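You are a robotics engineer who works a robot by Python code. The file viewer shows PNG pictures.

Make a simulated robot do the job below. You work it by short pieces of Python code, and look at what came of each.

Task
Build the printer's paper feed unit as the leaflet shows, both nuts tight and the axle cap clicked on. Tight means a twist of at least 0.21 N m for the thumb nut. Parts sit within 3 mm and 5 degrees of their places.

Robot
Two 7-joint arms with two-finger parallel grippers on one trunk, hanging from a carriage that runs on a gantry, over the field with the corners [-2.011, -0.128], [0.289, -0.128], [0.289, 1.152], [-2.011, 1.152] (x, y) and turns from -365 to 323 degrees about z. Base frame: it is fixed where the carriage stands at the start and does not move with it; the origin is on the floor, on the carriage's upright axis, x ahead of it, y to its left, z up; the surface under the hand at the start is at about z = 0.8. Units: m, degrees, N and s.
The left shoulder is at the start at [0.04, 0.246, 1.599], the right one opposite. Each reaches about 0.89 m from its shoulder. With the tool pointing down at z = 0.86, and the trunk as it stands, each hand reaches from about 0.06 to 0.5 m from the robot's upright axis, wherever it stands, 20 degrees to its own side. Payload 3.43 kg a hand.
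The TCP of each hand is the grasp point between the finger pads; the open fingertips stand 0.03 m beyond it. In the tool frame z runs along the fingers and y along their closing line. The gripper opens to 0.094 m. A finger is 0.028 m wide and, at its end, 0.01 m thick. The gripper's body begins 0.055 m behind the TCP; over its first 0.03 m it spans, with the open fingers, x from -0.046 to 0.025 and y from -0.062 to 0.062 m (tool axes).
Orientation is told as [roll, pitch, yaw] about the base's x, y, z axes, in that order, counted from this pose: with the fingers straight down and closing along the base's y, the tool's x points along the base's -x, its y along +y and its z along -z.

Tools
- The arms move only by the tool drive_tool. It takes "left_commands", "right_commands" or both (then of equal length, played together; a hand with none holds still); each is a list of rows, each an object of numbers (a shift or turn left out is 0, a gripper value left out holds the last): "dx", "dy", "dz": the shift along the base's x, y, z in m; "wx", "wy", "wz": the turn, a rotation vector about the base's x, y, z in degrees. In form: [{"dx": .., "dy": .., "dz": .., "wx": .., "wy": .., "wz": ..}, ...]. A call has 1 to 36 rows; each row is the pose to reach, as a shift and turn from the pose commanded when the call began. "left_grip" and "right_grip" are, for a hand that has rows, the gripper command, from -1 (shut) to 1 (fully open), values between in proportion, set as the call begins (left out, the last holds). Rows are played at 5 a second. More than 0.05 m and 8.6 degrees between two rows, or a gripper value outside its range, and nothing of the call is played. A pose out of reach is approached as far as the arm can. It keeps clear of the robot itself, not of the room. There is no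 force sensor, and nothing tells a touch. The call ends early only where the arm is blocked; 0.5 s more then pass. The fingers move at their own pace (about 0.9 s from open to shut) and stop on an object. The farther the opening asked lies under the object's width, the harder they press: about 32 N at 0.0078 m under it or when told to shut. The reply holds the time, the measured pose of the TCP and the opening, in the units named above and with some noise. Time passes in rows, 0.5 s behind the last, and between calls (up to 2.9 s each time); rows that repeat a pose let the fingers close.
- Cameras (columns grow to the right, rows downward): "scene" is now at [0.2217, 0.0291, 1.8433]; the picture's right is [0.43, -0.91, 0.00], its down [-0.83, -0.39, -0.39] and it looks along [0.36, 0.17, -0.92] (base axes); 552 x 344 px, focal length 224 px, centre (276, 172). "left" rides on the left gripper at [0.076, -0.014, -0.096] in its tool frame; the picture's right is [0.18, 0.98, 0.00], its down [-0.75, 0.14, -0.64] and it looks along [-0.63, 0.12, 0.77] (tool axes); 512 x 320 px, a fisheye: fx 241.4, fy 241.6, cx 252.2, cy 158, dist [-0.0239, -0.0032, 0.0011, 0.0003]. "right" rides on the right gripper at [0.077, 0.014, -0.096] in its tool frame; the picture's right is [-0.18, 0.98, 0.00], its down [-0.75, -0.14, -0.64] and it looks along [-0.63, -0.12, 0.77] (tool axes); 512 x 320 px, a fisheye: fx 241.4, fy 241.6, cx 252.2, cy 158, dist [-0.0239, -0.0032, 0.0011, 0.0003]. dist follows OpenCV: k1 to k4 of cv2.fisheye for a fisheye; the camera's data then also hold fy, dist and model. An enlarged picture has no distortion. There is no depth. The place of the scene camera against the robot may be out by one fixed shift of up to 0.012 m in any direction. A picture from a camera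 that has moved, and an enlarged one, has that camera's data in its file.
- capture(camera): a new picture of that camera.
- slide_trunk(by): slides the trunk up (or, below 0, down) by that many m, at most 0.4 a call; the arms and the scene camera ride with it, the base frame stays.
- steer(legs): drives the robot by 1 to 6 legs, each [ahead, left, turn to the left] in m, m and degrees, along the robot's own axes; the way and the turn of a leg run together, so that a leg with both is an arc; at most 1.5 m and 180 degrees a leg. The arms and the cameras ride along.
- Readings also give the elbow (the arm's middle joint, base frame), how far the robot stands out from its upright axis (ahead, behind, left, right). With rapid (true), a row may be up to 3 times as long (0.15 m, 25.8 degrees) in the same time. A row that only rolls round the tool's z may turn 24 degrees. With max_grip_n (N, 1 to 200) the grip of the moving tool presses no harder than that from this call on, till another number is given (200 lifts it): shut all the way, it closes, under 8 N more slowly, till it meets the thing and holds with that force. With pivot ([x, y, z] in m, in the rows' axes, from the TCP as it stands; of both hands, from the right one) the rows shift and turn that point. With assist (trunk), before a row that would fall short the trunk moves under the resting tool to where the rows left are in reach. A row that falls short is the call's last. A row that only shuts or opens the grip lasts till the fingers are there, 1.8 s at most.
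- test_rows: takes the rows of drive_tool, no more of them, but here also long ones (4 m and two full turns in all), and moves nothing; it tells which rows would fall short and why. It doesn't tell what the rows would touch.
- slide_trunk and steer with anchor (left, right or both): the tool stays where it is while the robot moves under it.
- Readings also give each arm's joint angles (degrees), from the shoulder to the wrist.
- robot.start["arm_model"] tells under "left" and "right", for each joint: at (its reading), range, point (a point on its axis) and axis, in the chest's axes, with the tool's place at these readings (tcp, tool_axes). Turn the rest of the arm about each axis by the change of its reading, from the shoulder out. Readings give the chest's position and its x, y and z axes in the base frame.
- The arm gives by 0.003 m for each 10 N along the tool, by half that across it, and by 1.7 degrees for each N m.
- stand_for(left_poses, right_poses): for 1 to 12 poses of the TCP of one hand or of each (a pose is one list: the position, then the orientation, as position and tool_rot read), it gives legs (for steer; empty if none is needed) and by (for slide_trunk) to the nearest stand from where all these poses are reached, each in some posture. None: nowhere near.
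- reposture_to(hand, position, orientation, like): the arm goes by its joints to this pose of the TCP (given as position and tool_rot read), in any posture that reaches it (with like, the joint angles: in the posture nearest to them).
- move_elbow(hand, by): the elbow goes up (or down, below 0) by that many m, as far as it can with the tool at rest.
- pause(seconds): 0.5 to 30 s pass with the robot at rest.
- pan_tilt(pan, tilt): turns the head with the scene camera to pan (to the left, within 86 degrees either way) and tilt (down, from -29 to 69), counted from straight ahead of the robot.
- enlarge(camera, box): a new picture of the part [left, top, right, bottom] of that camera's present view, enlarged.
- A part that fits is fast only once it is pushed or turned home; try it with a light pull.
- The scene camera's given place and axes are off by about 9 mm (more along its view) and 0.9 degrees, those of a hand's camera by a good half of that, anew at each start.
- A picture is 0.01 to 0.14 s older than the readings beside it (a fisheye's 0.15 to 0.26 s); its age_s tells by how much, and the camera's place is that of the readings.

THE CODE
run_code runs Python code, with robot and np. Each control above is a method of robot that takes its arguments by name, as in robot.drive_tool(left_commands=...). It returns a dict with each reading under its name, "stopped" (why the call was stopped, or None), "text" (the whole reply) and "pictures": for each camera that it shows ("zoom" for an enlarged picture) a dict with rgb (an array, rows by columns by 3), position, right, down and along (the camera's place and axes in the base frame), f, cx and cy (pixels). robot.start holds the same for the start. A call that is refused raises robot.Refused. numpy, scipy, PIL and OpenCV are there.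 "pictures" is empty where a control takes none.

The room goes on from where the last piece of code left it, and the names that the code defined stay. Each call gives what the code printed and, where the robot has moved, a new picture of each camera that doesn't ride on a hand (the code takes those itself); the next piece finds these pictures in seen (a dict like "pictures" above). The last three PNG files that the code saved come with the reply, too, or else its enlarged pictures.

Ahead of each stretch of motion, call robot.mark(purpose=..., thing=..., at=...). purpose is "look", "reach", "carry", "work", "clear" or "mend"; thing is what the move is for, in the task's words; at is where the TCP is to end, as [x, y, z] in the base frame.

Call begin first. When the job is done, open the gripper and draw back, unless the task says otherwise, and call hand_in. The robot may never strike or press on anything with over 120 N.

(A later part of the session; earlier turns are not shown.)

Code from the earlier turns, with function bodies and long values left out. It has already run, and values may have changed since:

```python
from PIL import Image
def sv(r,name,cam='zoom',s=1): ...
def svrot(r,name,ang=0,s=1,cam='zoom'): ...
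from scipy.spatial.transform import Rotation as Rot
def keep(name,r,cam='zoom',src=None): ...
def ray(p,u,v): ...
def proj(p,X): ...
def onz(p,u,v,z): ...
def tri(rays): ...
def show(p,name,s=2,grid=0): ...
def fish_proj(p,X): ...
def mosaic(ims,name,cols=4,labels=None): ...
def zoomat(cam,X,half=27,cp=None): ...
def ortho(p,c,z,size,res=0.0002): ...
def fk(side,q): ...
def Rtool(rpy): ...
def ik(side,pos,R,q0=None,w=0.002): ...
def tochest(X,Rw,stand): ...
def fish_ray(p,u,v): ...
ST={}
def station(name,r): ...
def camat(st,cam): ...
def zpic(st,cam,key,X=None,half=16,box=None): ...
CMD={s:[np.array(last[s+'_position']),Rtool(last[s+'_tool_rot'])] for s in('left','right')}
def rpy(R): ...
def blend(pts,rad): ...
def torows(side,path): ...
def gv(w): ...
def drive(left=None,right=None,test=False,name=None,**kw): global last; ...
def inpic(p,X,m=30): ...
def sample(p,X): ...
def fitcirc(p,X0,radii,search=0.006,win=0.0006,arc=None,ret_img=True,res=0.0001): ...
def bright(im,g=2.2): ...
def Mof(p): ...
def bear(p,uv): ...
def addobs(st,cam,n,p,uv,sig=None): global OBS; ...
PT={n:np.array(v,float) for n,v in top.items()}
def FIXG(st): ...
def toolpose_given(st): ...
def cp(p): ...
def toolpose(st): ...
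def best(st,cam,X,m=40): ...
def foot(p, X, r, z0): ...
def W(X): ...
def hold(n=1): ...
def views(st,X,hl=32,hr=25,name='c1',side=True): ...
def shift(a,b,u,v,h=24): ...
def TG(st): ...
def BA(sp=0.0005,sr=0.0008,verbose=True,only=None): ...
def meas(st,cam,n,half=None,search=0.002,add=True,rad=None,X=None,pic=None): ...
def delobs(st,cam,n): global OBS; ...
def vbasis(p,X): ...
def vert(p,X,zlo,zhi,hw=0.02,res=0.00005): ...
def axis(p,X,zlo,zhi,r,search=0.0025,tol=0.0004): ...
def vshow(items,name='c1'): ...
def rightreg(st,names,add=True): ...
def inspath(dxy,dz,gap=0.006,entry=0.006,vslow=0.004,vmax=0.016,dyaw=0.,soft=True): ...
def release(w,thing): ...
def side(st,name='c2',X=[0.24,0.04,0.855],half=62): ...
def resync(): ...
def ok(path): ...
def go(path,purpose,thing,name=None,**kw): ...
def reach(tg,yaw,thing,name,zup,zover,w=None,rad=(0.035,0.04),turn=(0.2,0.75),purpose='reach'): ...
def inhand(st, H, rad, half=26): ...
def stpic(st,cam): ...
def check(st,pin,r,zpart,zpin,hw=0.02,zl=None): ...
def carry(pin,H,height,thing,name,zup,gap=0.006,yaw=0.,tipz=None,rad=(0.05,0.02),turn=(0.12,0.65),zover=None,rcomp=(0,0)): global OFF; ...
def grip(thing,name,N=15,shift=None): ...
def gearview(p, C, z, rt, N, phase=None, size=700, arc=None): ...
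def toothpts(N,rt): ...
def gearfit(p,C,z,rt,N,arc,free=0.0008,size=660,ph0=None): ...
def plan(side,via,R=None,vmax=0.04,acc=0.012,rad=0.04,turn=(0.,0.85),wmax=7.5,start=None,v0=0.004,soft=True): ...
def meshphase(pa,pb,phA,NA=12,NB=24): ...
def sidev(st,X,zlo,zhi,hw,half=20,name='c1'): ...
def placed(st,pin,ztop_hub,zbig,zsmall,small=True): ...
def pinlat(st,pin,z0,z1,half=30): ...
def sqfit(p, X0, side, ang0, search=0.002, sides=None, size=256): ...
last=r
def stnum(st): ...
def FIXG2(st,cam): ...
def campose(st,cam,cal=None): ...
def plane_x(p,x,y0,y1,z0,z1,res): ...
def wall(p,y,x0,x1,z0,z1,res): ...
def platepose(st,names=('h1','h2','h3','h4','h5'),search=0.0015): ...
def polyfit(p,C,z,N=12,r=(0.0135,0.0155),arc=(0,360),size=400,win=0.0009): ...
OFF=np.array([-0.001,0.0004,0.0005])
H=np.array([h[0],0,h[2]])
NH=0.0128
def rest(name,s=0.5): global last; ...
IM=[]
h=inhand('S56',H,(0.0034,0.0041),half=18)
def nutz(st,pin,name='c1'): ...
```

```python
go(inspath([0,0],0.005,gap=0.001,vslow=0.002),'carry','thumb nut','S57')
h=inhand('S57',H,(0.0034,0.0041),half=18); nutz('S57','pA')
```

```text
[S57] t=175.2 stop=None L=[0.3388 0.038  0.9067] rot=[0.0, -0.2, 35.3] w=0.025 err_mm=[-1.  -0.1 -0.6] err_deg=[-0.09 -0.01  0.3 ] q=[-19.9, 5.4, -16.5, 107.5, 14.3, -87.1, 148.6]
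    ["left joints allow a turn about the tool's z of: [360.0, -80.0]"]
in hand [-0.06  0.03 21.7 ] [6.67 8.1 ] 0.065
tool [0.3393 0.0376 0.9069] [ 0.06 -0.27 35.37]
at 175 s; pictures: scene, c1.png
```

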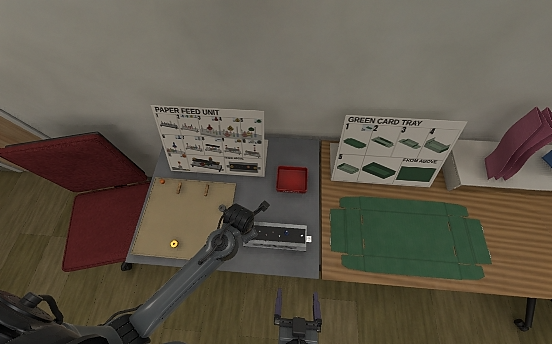

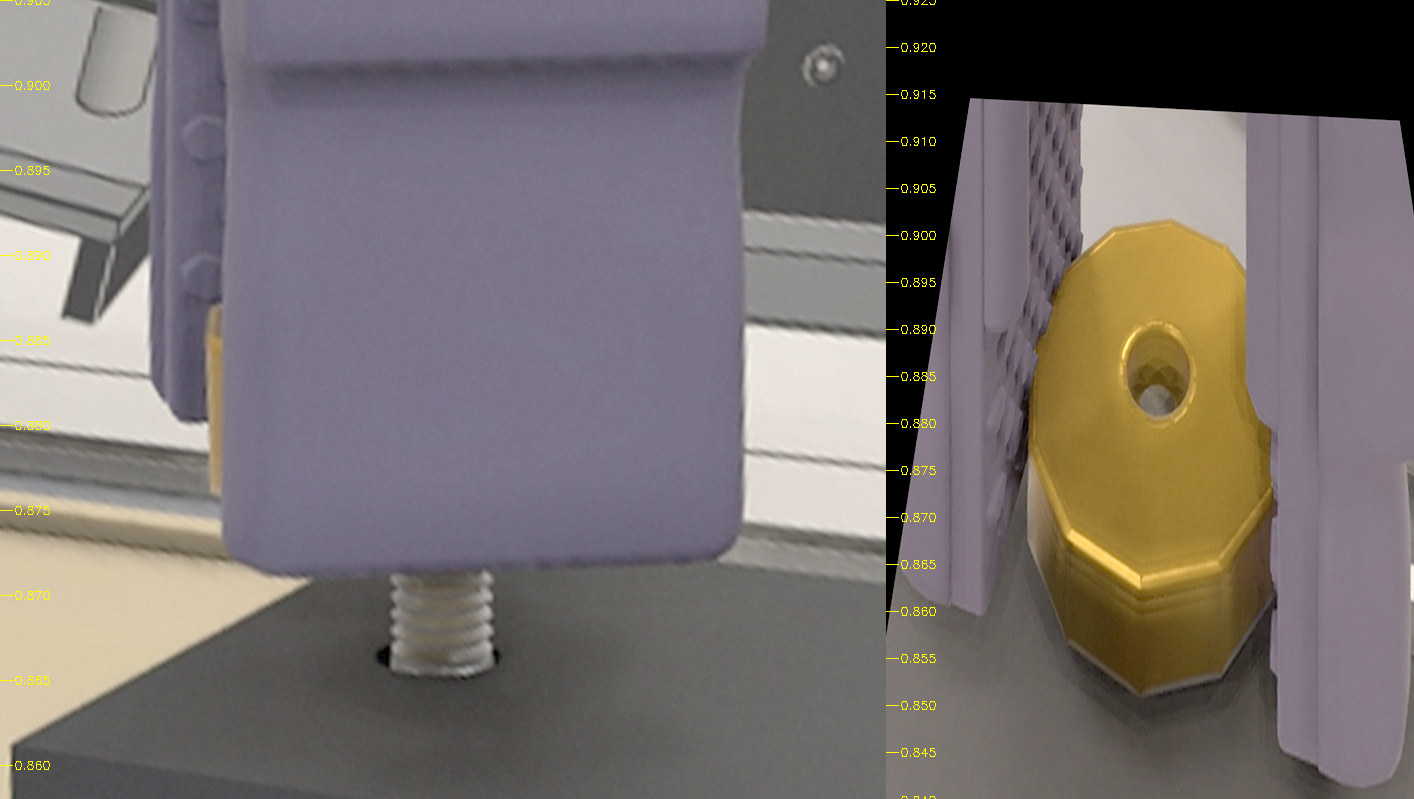

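```python
go(inspath([0,0],0.005,gap=0.001,vslow=0.002),'carry','thumb nut','S58')
h=inhand('S58',H,(0.0034,0.0041),half=18); nutz('S58','pA')
```

```text
[S58] t=176.1 stop=None L=[0.3401 0.0396 0.9051] rot=[0.0, -0.3, 35.3] w=0.025 err_mm=[0.3 1.5 2.8] err_deg=[-0.03 -0.1   0.3 ] q=[-19.8, 5.3, -16.5, 106.9, 14.4, -86.7, 148.5]
    ["left joints allow a turn about the tool's z of: [360.0, -90.0]"]
in hand [ 0.32  0.01 21.7 ] [6.71 8.14] 0.034
tool [0.3393 0.0386 0.9054] [ 0.02 -0.29 35.32]
at 176 s; pictures: scene, c1.png
```

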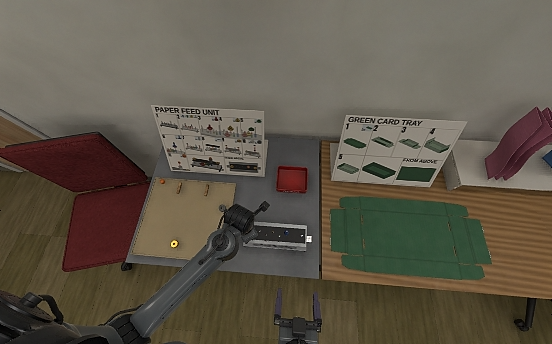

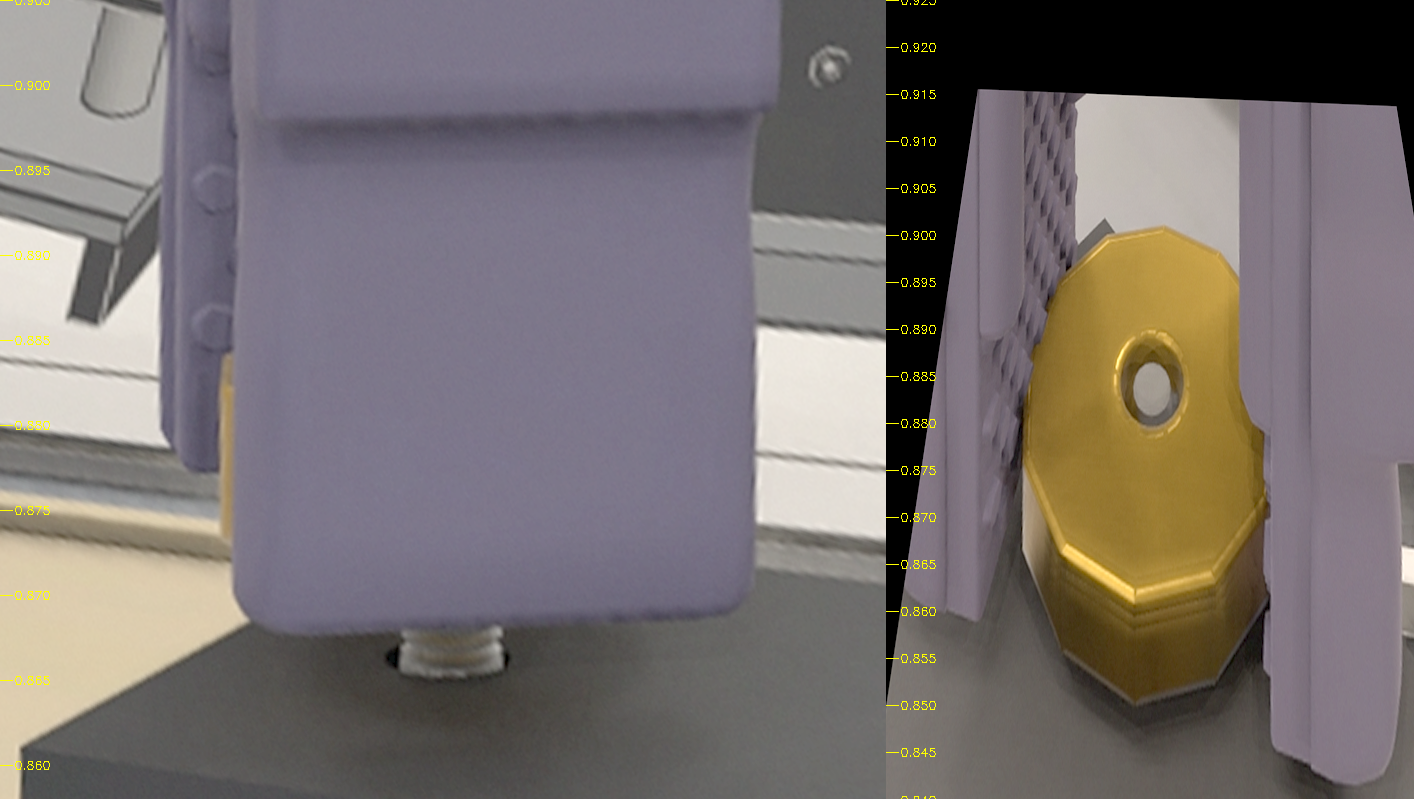

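```python
def roll(deg,name,step=15.,purpose='work',thing='thumb nut',**kw):
    # positive = clockwise seen from above (about the tool's own z)
    global last
    p0,Ra=CMD['left']; ax=Ra[:,2]; sg=np.sign(deg); a=abs(deg)
    g=np.linspace(0,a,800); v=np.minimum(step,np.minimum(np.sqrt(4+2*7*g),np.sqrt(1+2*5*(a-g)))); t=np.r_[0,np.cumsum(np.diff(g)/(0.5*(v[1:]+v[:-1])))]; N=int(np.ceil(t[-1])); ss=np.interp(np.arange(1,N+1)/N*t[-1],t,g)*sg
    rows=[dict(wx=float(ax[0]*s),wy=float(ax[1]*s),wz=float(ax[2]*s)) for s in ss]
    r=robot.test_rows(left_commands=rows)
    if 'every row is in reach' not in r['text']: print('TEST',r['text']); raise RuntimeError('roll not in reach')
    robot.mark(purpose=purpose,thing=thing,at=[float(x) for x in p0+OFF])
    r=robot.drive_tool(left_commands=rows,**kw); last=r
    CMD['left']=[p0,Rot.from_rotvec(ax*np.radians(deg)).as_matrix()@Ra]
    station(name,r); ST[name]['cmd']={k:[CMD[k][0].copy(),CMD[k][1].copy()] for k in CMD}
    er=np.degrees(Rot.from_matrix(Rtool(r['left_tool_rot'])@CMD['left'][1].T).as_rotvec()); e=np.array(r['left_position'])-p0
    print(f"[{name}] rows={N} t={r['time']} stop={r['stopped']} L={r['left_position']} rot={r['left_tool_rot']} w={r['left_gripper_width']} err_mm={(e*1000).round(1)} err_deg={er.round(2)} q={r['left_joint angles']}")
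    extra=[l for l in r['text'].split('\n') if l.split(':')[0] not in robot.start]; print('   ',extra); return r
roll(180,'S59')
h=inhand('S59',H,(0.0034,0.0041),half=18); nutz('S59','pA')
```

```text
[S59] rows=15 t=179.4 stop=None L=[0.3385, 0.0381, 0.9038] rot=[0.0, 0.2, -144.7] w=0.025 err_mm=[-1.3 -0.   1.5] err_deg=[-0.09 -0.01  0.3 ] q=[-12.8, 5.1, -3.5, 101.2, -68.5, -85.6, 38.5]
    ["left joints allow a turn about the tool's z of: [230.0, -270.0]"]
in hand [ 0.23  0.01 21.7 ] [6.77 6.77] 0.009
tool [0.3388 0.0379 0.9043] [   0.05    0.21 -144.66]
at 179 s; pictures: scene, c1.png
```

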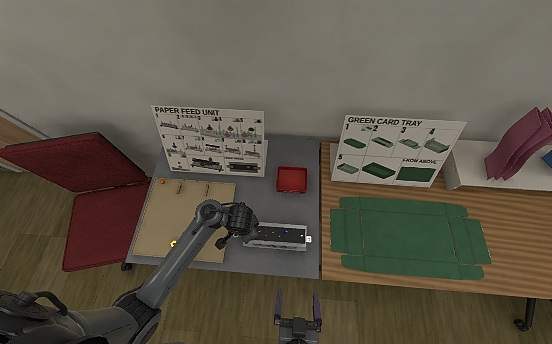

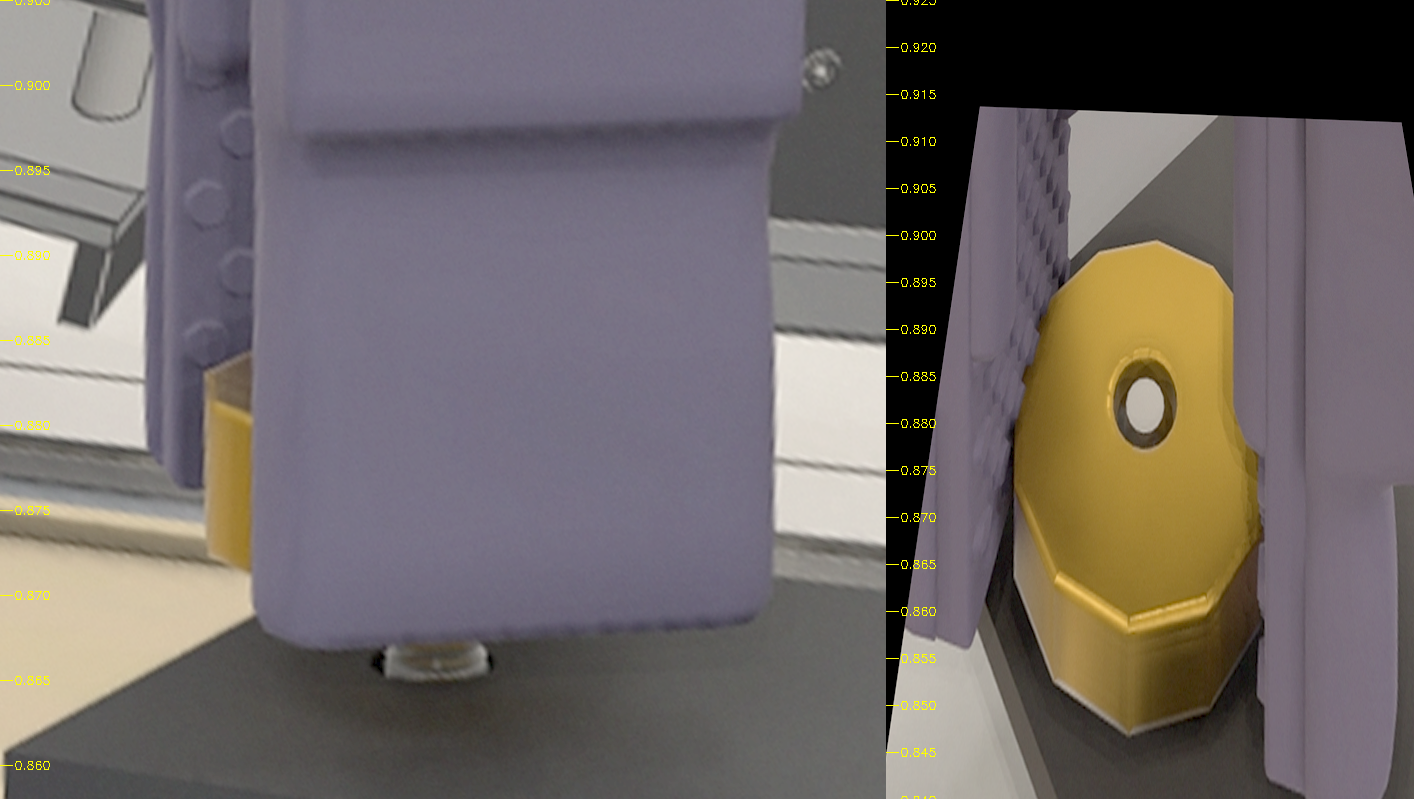

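```python
roll(210,'S60',step=18)
h=inhand('S60',H,(0.0034,0.0041),half=18); nutz('S60','pA')
```

```text
[S60] rows=15 t=182.8 stop=None L=[0.3398, 0.0393, 0.9042] rot=[-0.2, 0.1, 5.5] w=0.025 err_mm=[-0.   1.2  1.9] err_deg=[-0.41  0.23  0.5 ] q=[-10.8, 7.2, -5.2, 100.2, -76.4, -83.8, -161.5]
    ["left joints allow a turn about the tool's z of: [20.0, -360.0]"]
in hand [ 0.13 -0.09 21.7 ] [8.14 8.15] 0.029
tool [0.3394 0.0385 0.9042] [-0.12  0.07  5.43]
at 183 s; pictures: scene, c1.png
```

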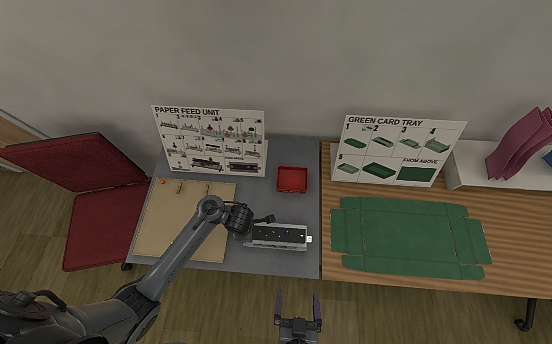

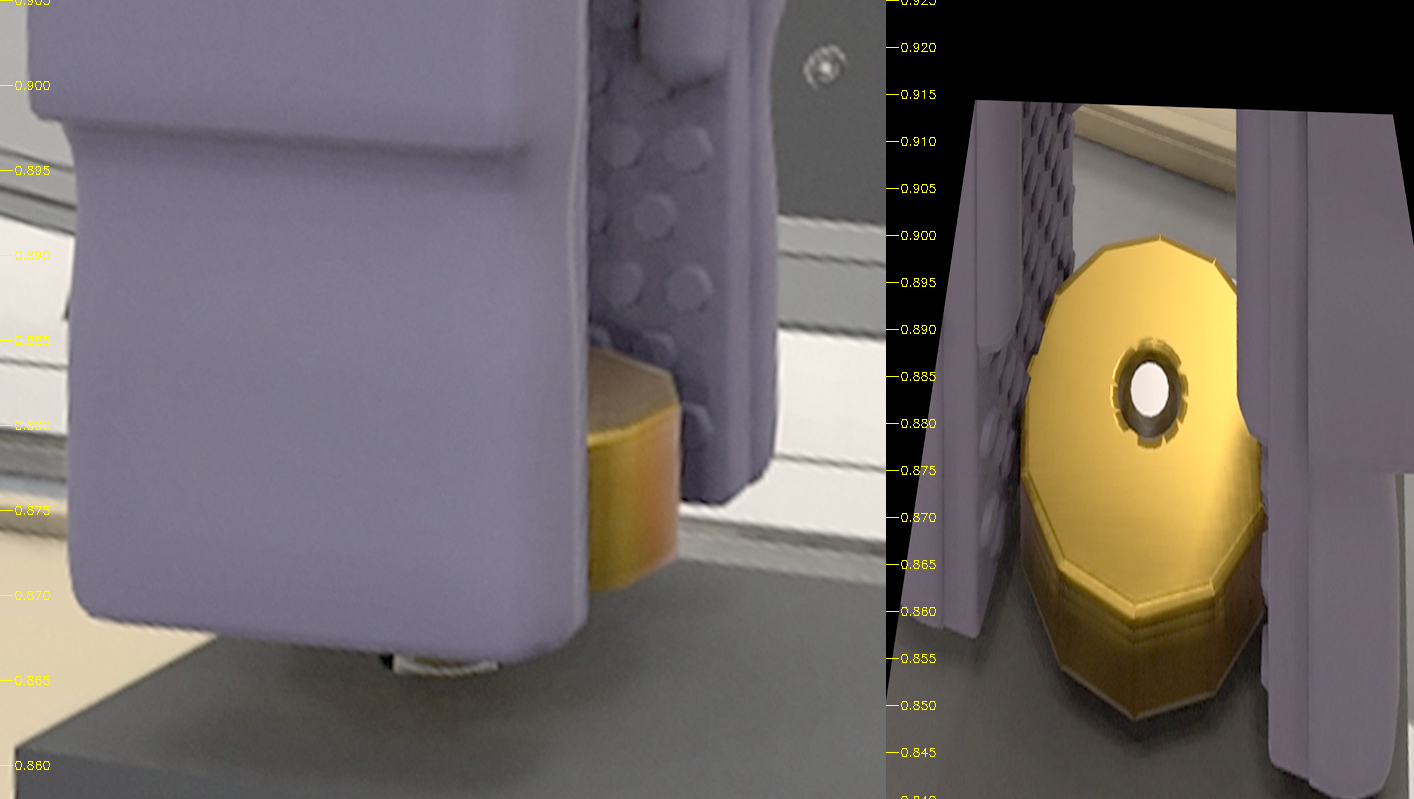

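```python
def rolltest(deg):
    ax=CMD['left'][1][:,2]; n=int(np.ceil(abs(deg)/22)); rows=[dict(wx=float(ax[0]*s),wy=float(ax[1]*s),wz=float(ax[2]*s)) for s in np.arange(1,n+1)/n*deg]
    return 'every row is in reach' in robot.test_rows(left_commands=rows)['text']
def tipabove(st,pin):
    # height of the post's tip over the nut's top, from the hand camera
    t,R=toolpose(st); X=np.array([PT[pin][0],PT[pin][1],PT[pin][2]]); p=cp(zpic(st,'left','tip',X,16))
    o=fitcirc(p,X,(0.0019,),search=0.003,win=0.0003); n=vbasis(p,X)[1]; k=(p['position'][2]-X[2])/np.linalg.norm(p['position'][:2]-X[:2])
    o2=fitcirc(p,o['X']-n*0.0007,(0.0041,),search=0.002,win=0.0003); IM.extend([o['img'],o2['img']])
    dz=(o['X']-o2['X'])@n*k; print('tip above nut mm',round(dz*1000,2),(o['r']*2000).round(2),(o2['r']*2000).round(2)); return dz
IM=[]; tipabove('S60','pA')
back=[a for a in(480,450,420,390) if rolltest(-a)][0]; print('back',back)
robot.mark(purpose='work',thing='thumb nut',at=[float(x) for x in CMD['left'][0]+OFF])
drive(hold(1),left_grip=gv(0.038))
roll(-back,'S61',step=23)
nutz('S61','pA'); tipabove('S61','pA'); mosaic(IM,'c2',4)
```

```text
tip above nut mm 0.2 [4.] [8.16]
Traceback (most recent call last):
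  File "code99", line 12, in <module>
    back=[a for a in(480,450,420,390) if rolltest(-a)][0]; print('back',back)
                                         ~~~~~~~~^^^^
  File "code99", line 4, in rolltest
    return 'every row is in reach' in robot.test_rows(left_commands=rows)['text']
                                      ~~~~~~~~~~~~~~~^^^^^^^^^^^^^^^^^^^^
Refused: 414.5415083772742 is not a number from -400 to 400
at 183 s; pictures: 697_zoom.png
```

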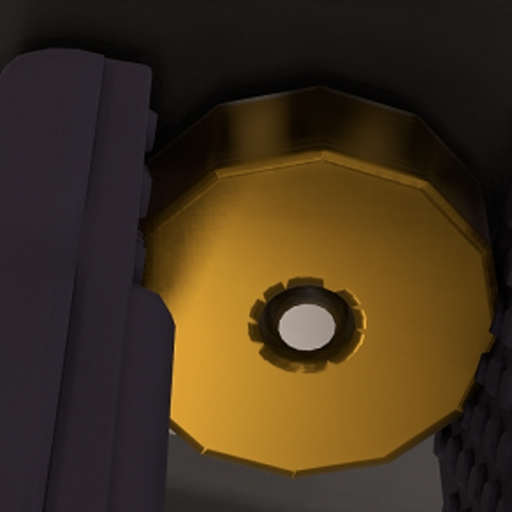

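```python
print(CMD['left'][0], rpy(CMD['left'][1]))
```

```text
[0.3398 0.0381 0.9023] [ 0.1862 -0.1669  5.    ]
at 183 s; pictures: none, as the robot has not moved
```

```python
for k,v in PT.items(): print(k,np.round(v,4), round(np.linalg.norm(np.array(v[:2])-PT['pA'][:2])*1000,1), round(np.linalg.norm(np.array(v[:2])-PT['pB'][:2])*1000,1))
print(rolltest(-390))
```

```text
red [0.7504 0.1105 0.8426] 418.1 610.7
nut1 [0.6275 0.0982 0.8197] 295.0 487.2
green [0.6679 0.043  0.8249] 329.3 523.9
post1 [ 0.6775 -0.0119  0.8437] 342.6 535.9
yel [ 0.7593 -0.0797  0.8338] 436.9 626.6
cap [ 0.7515 -0.151   0.819 ] 454.2 636.4
gsp [ 0.6681 -0.0778  0.8248] 349.4 536.9
blue [ 0.5993 -0.0604  0.8582] 278.8 466.0
white [0.5752 0.0377 0.8426] 236.6 431.2
bsp [0.4947 0.0983 0.8335] 167.2 355.8
nut2 [ 0.5377 -0.017   0.8197] 206.6 397.6
rol1 [ 0.468 -0.056  0.815] 160.1 337.5
rol2 [ 0.408 -0.038  0.812] 103.1 274.8
post2 [ 0.463  -0.1113  0.8437] 194.5 352.4
ring [0.3985 0.0434 0.8068] 60.1 254.5
ysp [0.3679 0.1448 0.8075] 110.6 248.0
pA [0.3386 0.0382 0.8824] 0.0 194.6
p1 [0.2988 0.0321 0.8674] 40.3 154.9
p2 [0.2742 0.0445 0.8674] 64.7 130.4
p3 [0.2496 0.0321 0.8674] 89.2 105.8
p4 [0.2252 0.0445 0.8674] 113.6 81.4
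p5 [0.2006 0.0321 0.9114] 138.1 57.0
pB [0.144  0.0383 0.8824] 194.6 0.0
bsp2 [0.4563 0.0202 0.8335] 119.1 312.8
hA [ 0.7067 -0.1292  0.8217] 404.4 587.2
h1 [ 0.6667 -0.135   0.8218] 371.0 550.7
h2 [ 0.6423 -0.1225  0.8217] 343.6 523.6
h3 [ 0.6176 -0.1347  0.8217] 328.2 504.2
h4 [ 0.5931 -0.1221  0.8217] 300.8 476.9
h5 [ 0.5684 -0.1343  0.8217] 287.4 458.2
hB [ 0.5119 -0.1278  0.8217] 240.0 403.7
c1 [ 0.7214 -0.1553  0.8198] 429.0 609.1
c2 [ 0.7212 -0.1042  0.8205] 408.3 594.6
c3 [ 0.4983 -0.1019  0.8198] 212.5 381.0
c4 [ 0.4983 -0.1536  0.8212] 249.7 403.0
True
at 183 s; pictures: scene
```

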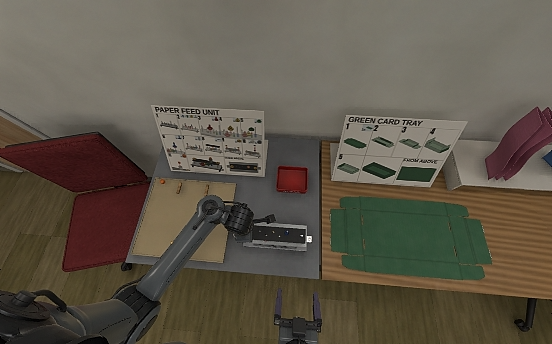

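```python
robot.mark(purpose='work',thing='thumb nut',at=[float(x) for x in CMD['left'][0]+OFF])
drive(hold(1),left_grip=gv(0.038))
r=roll(-390,'S61',step=23)
views('S61',[PT['pA'][0],PT['pA'][1],0.88],hl=46,hr=25)
```

```text
[None] t=183.7 stop=None L=[0.3391 0.0393 0.9034] rot=[-0.1, 0.0, 5.1] w=0.0381 err_mm=[-0.7  1.2  1.1] err_deg=[-0.3   0.14  0.1 ] q=[-10.8, 7.7, -5.8, 100.1, -76.2, -83.4, -161.5]
    ["left joints allow a turn about the tool's z of: [20.0, -360.0]"]
[S61] rows=21 t=188.3 stop=None L=[0.3408, 0.0387, 0.903] rot=[0.1, 0.1, 35.2] w=0.0381 err_mm=[1.  0.6 0.7] err_deg=[-0.18  0.29  0.2 ] q=[-13.9, 0.6, -23.2, 101.2, 69.5, -84.8, 98.9]
    ["left joints allow a turn about the tool's z of: [360.0, -90.0]"]
at 188 s; pictures: scene, c1.png
```

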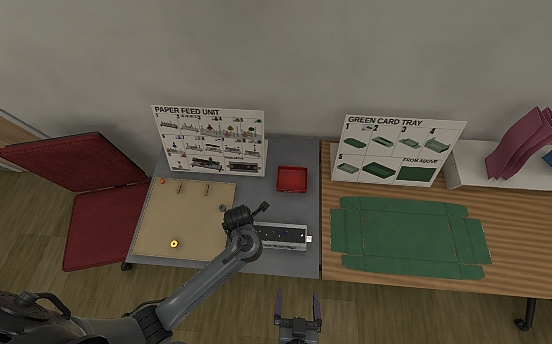

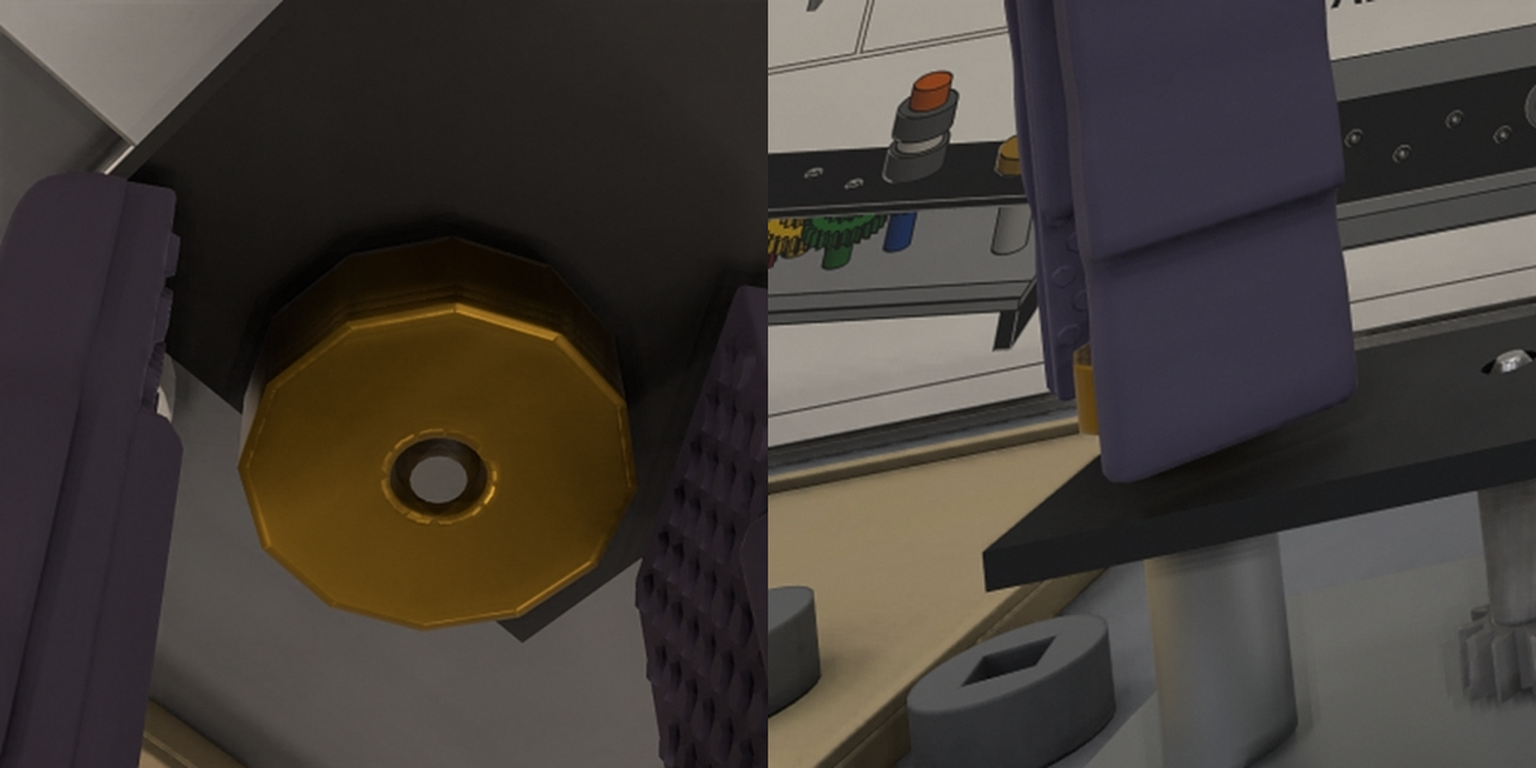

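```python
X=np.array([PT['pA'][0],PT['pA'][1],0.882])
p=cp(zpic('S61','left','v',X,46)); o=fitcirc(p,X,(0.0041,),search=0.003); print(o['X'],o['r'])
ph,O=polyfit(p,o['X'],0.882); Image.fromarray(O).resize((800,800)).save('c1.png')
t,R=toolpose('S61'); print(t,rpy(R), 'nut in tool',R.T@(o['X']-t), 'H',H)
tipabove('S61','pA')
```

```text
[0.3395 0.039  0.882 ] [0.0038]
flat normal at -2.75 across flats 27.0
[0.3403 0.038  0.9029] [ 0.0795 -0.0683 35.3511] nut in tool [0.0001 0.0013 0.0209] H [-0.0003  0.      0.0217]
tip above nut mm 0.87 [4.] [7.74]
at 188 s; pictures: c1.png
```

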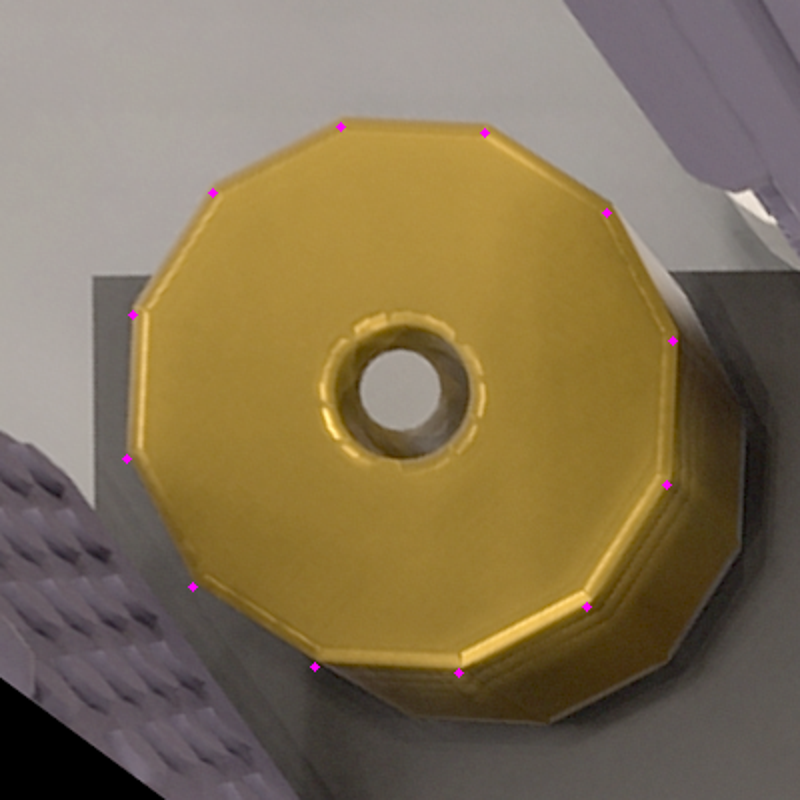

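```python
robot.mark(purpose='work',thing='thumb nut',at=[float(x) for x in CMD['left'][0]+OFF])
drive(hold(1),left_grip=-1,max_grip_n=20)
r=roll(390,'S62',step=20)
views('S62',[PT['pA'][0],PT['pA'][1],0.88],hl=46,hr=25); tipabove('S62','pA')
```

```text
[None] t=189.2 stop=None L=[0.3406 0.039  0.903 ] rot=[0.1, 0.0, 35.4] w=0.0267 err_mm=[0.8 0.9 0.7] err_deg=[-0.12  0.21  0.4 ] q=[-13.9, 0.6, -23.2, 101.1, 69.6, -84.8, 98.9]
    ["left joints allow a turn about the tool's z of: [360.0, -90.0]"]
[S62] rows=23 t=194.7 stop=None L=[0.3396, 0.0391, 0.902] rot=[0.0, 0.1, 5.3] w=0.0266 err_mm=[-0.2  1.  -0.3] err_deg=[-0.21  0.25  0.3 ] q=[-10.1, 8.3, -6.3, 99.5, -77.6, -82.8, -159.2]
    ["left joints allow a turn about the tool's z of: [20.0, -360.0]"]
tip above nut mm 1.25 [3.97] [8.03]
at 195 s; pictures: scene, c1.png
```

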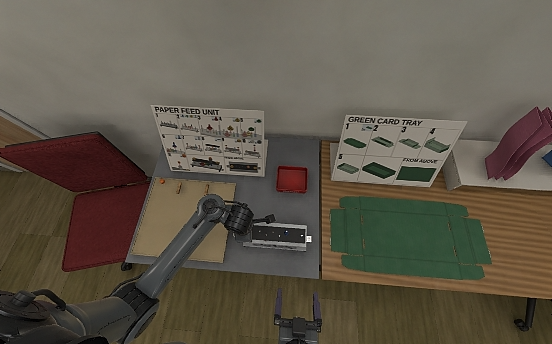

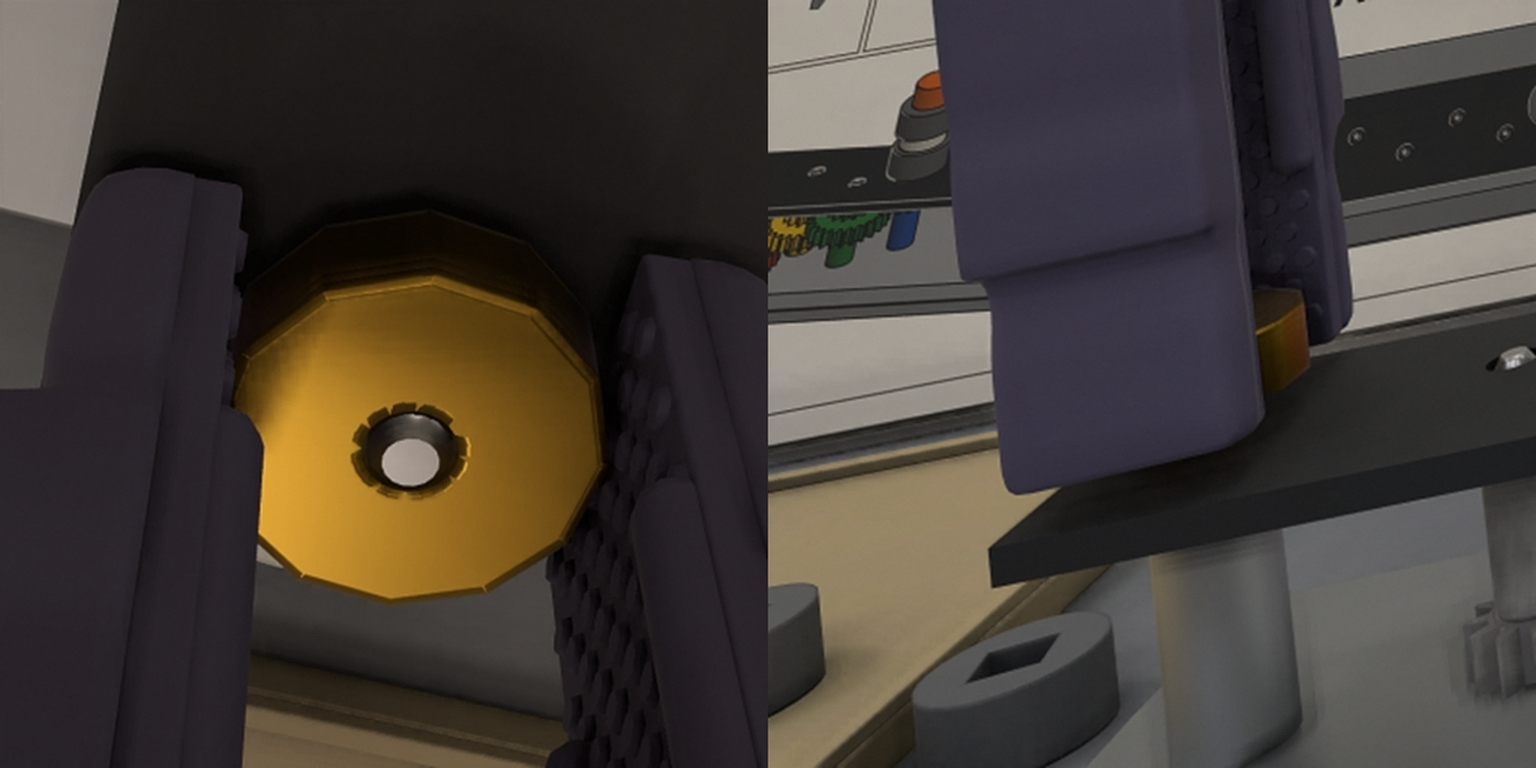

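```python
ims=[]
p=cp(zpic('S62','right','tab',[0.375,0.04,0.805],30)); ims.append(p['rgb'][::-1,::-1])
p=cp(zpic('S62','right','tab2',[0.105,0.04,0.805],40)); ims.append(p['rgb'][::-1,::-1])
Image.fromarray(np.hstack(ims)).resize((1536,768),Image.LANCZOS).save('c1.png')
X=np.array([PT['pA'][0],PT['pA'][1],0.8824]); p=cp(zpic('S62','left','v2',X,46))
o=fitcirc(p,X,(0.0019,),search=0.003,win=0.0003); print('tip',o['X'],o['r'])
out=[]
for z in (0.8815,0.8805,0.8795):
    ph,O=polyfit(p,o['X'],z); out.append(O)
Image.fromarray(np.hstack(out)).resize((1800,600),Image.LANCZOS).save('c2.png')
```

```text
tip [0.3384 0.0374 0.8824] [0.002]
flat normal at 14.25 across flats 27.0
flat normal at 2.5 across flats 27.0
flat normal at -4.0 across flats 28.3
at 195 s; pictures: c1.png, c2.png
```

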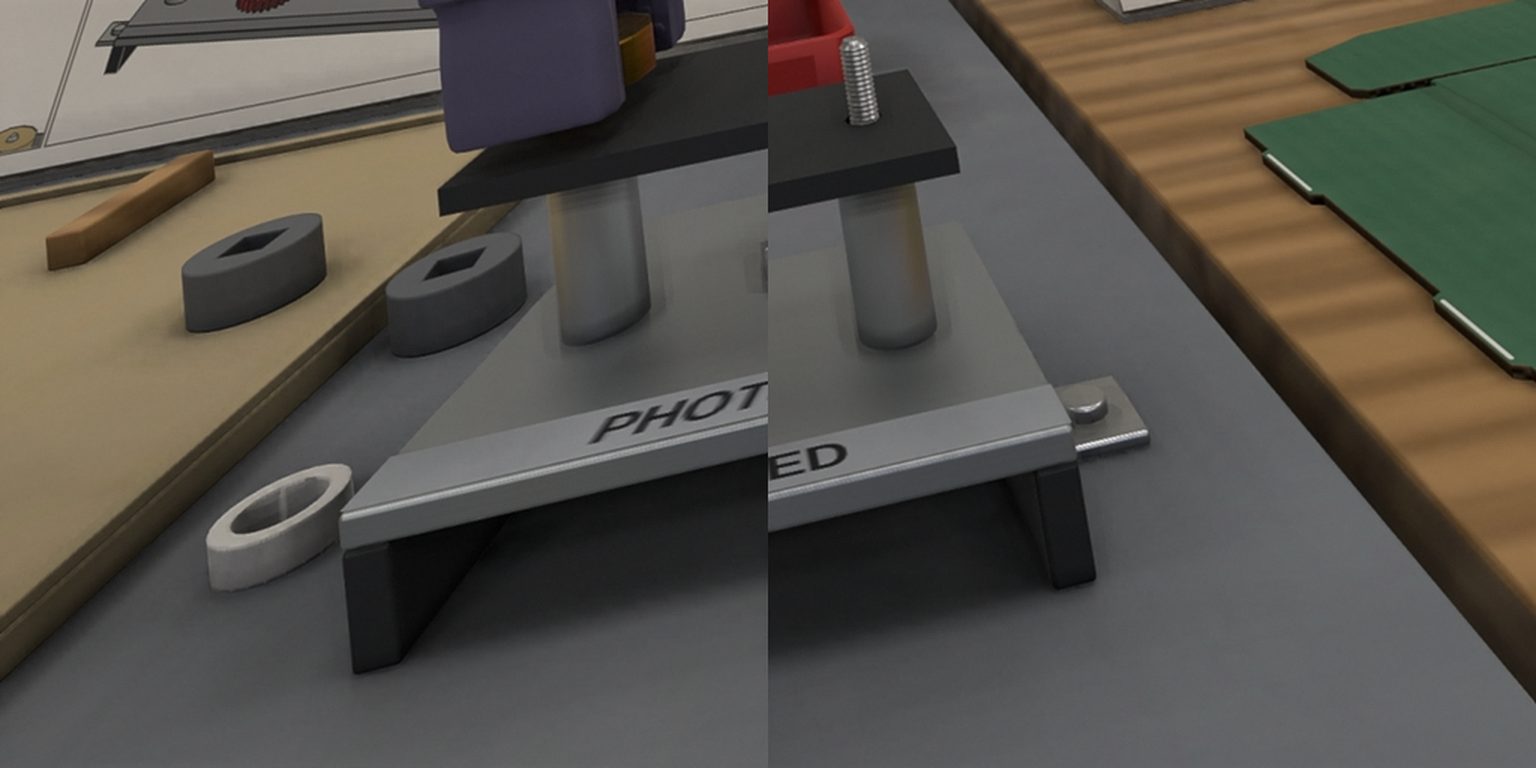

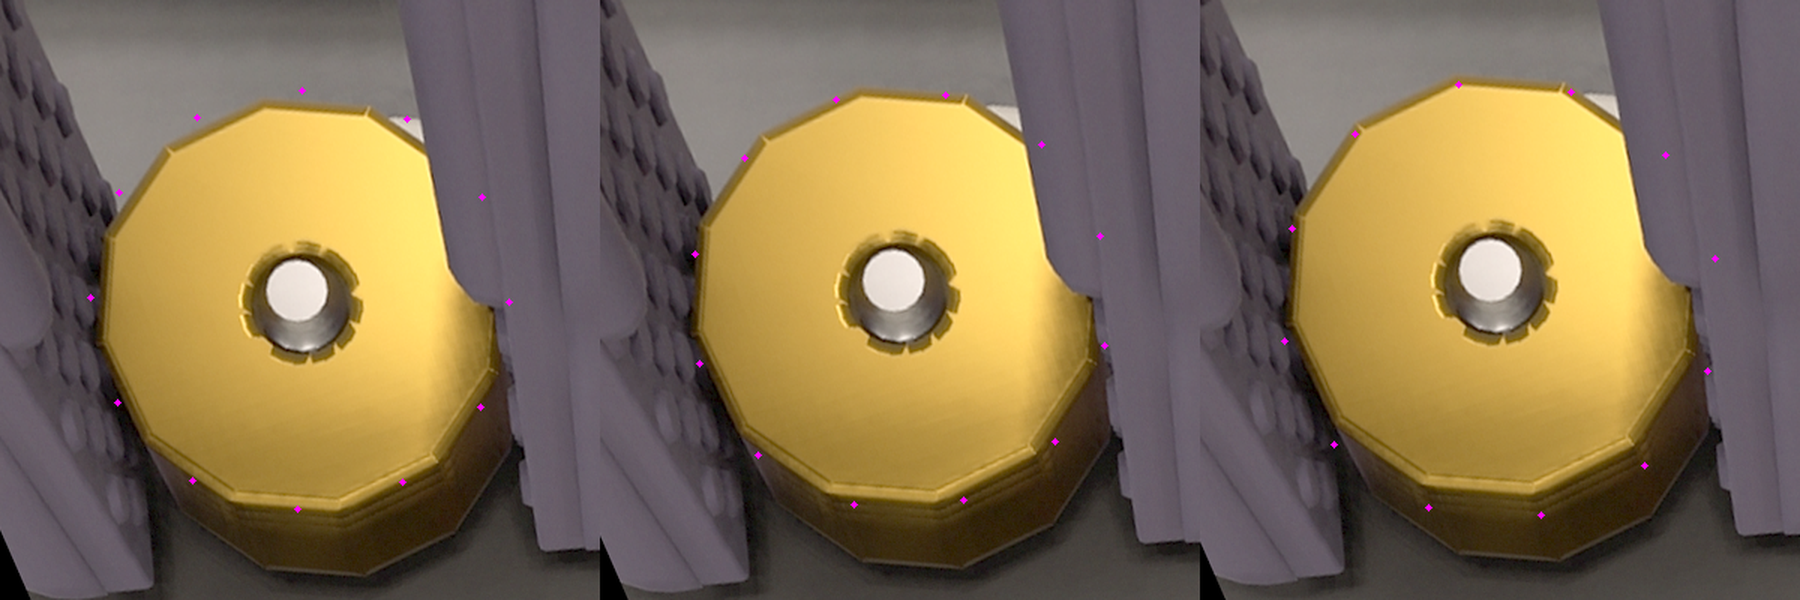

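```python
def regrip_stroke(back,fwd,n1,n2,dz=0.,N=20,dxy=(0,0),step=20):
    P=(CMD['left'][0]+[dxy[0],dxy[1],dz],CMD['left'][1].copy())
    robot.mark(purpose='work',thing='thumb nut',at=[float(x) for x in P[0]+OFF])
    drive(hold(1)+([P] if (dz or any(dxy)) else []),left_grip=gv(0.038))
    roll(-back,n1,step=23)
    drive(hold(1),left_grip=-1,max_grip_n=N)
    return roll(fwd,n2,step=step)
r=regrip_stroke(390,390,'S63','S64',dz=-0.0015,dxy=(-0.0006,-0.0004))
views('S64',[PT['pA'][0],PT['pA'][1],0.88],hl=46,hr=25); tipabove('S64','pA')
X=np.array([PT['pA'][0],PT['pA'][1],0.8824]); p=cp(zpic('S64','left','v2',X,46))
o=fitcirc(p,X,(0.0019,),search=0.003,win=0.0003); print('tip',o['X'],o['r'])
out=[]
for z in (0.8804,0.8799,0.8794):
    ph,O=polyfit(p,o['X'],z); out.append(O)
Image.fromarray(np.hstack(out)).resize((1800,600),Image.LANCZOS).save('c2.png')
```

```text
[None] t=196.7 stop=None L=[0.3389 0.0377 0.9018] rot=[-0.1, 0.0, 5.3] w=0.0376 err_mm=[-0.3 -0.   1. ] err_deg=[-0.3   0.14  0.3 ] q=[-9.9, 8.8, -7.1, 99.3, -77.0, -82.5, -159.0]
    ["left joints allow a turn about the tool's z of: [20.0, -360.0]"]
[S63] rows=21 t=201.4 stop=None L=[0.3388, 0.0375, 0.9017] rot=[0.1, 0.0, 35.0] w=0.0376 err_mm=[-0.4 -0.2  0.9] err_deg=[-0.12  0.21 -0.  ] q=[-14.1, -0.2, -22.4, 100.8, 68.2, -84.2, 99.0]
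    ["left joints allow a turn about the tool's z of: [360.0, -60.0]"]
[None] t=202.6 stop=None L=[0.3387 0.0375 0.9017] rot=[0.1, 0.0, 35.0] w=0.0269 err_mm=[-0.5 -0.2  0.9] err_deg=[-0.12  0.21 -0.  ] q=[-14.1, -0.2, -22.4, 100.8, 68.2, -84.2, 98.9]
    ["left joints allow a turn about the tool's z of: [360.0, -60.0]"]
[S64] rows=23 t=207.6 stop=None L=[0.3405, 0.0379, 0.9024] rot=[-0.2, -0.1, 5.0] w=0.0254 err_mm=[1.3 0.2 1.6] err_deg=[-0.39  0.03 -0.  ] q=[-9.5, 9.7, -7.8, 99.2, -78.0, -81.8, -157.5]
    ["left joints allow a turn about the tool's z of: [20.0, -360.0]"]
tip above nut mm 2.29 [4.01] [8.04]
tip [0.3396 0.0376 0.8824] [0.002]
flat normal at -8.25 across flats 27.0
flat normal at 12.5 across flats 27.3
flat normal at 12.5 across flats 27.0
at 208 s; pictures: scene, c1.png, c2.png
```

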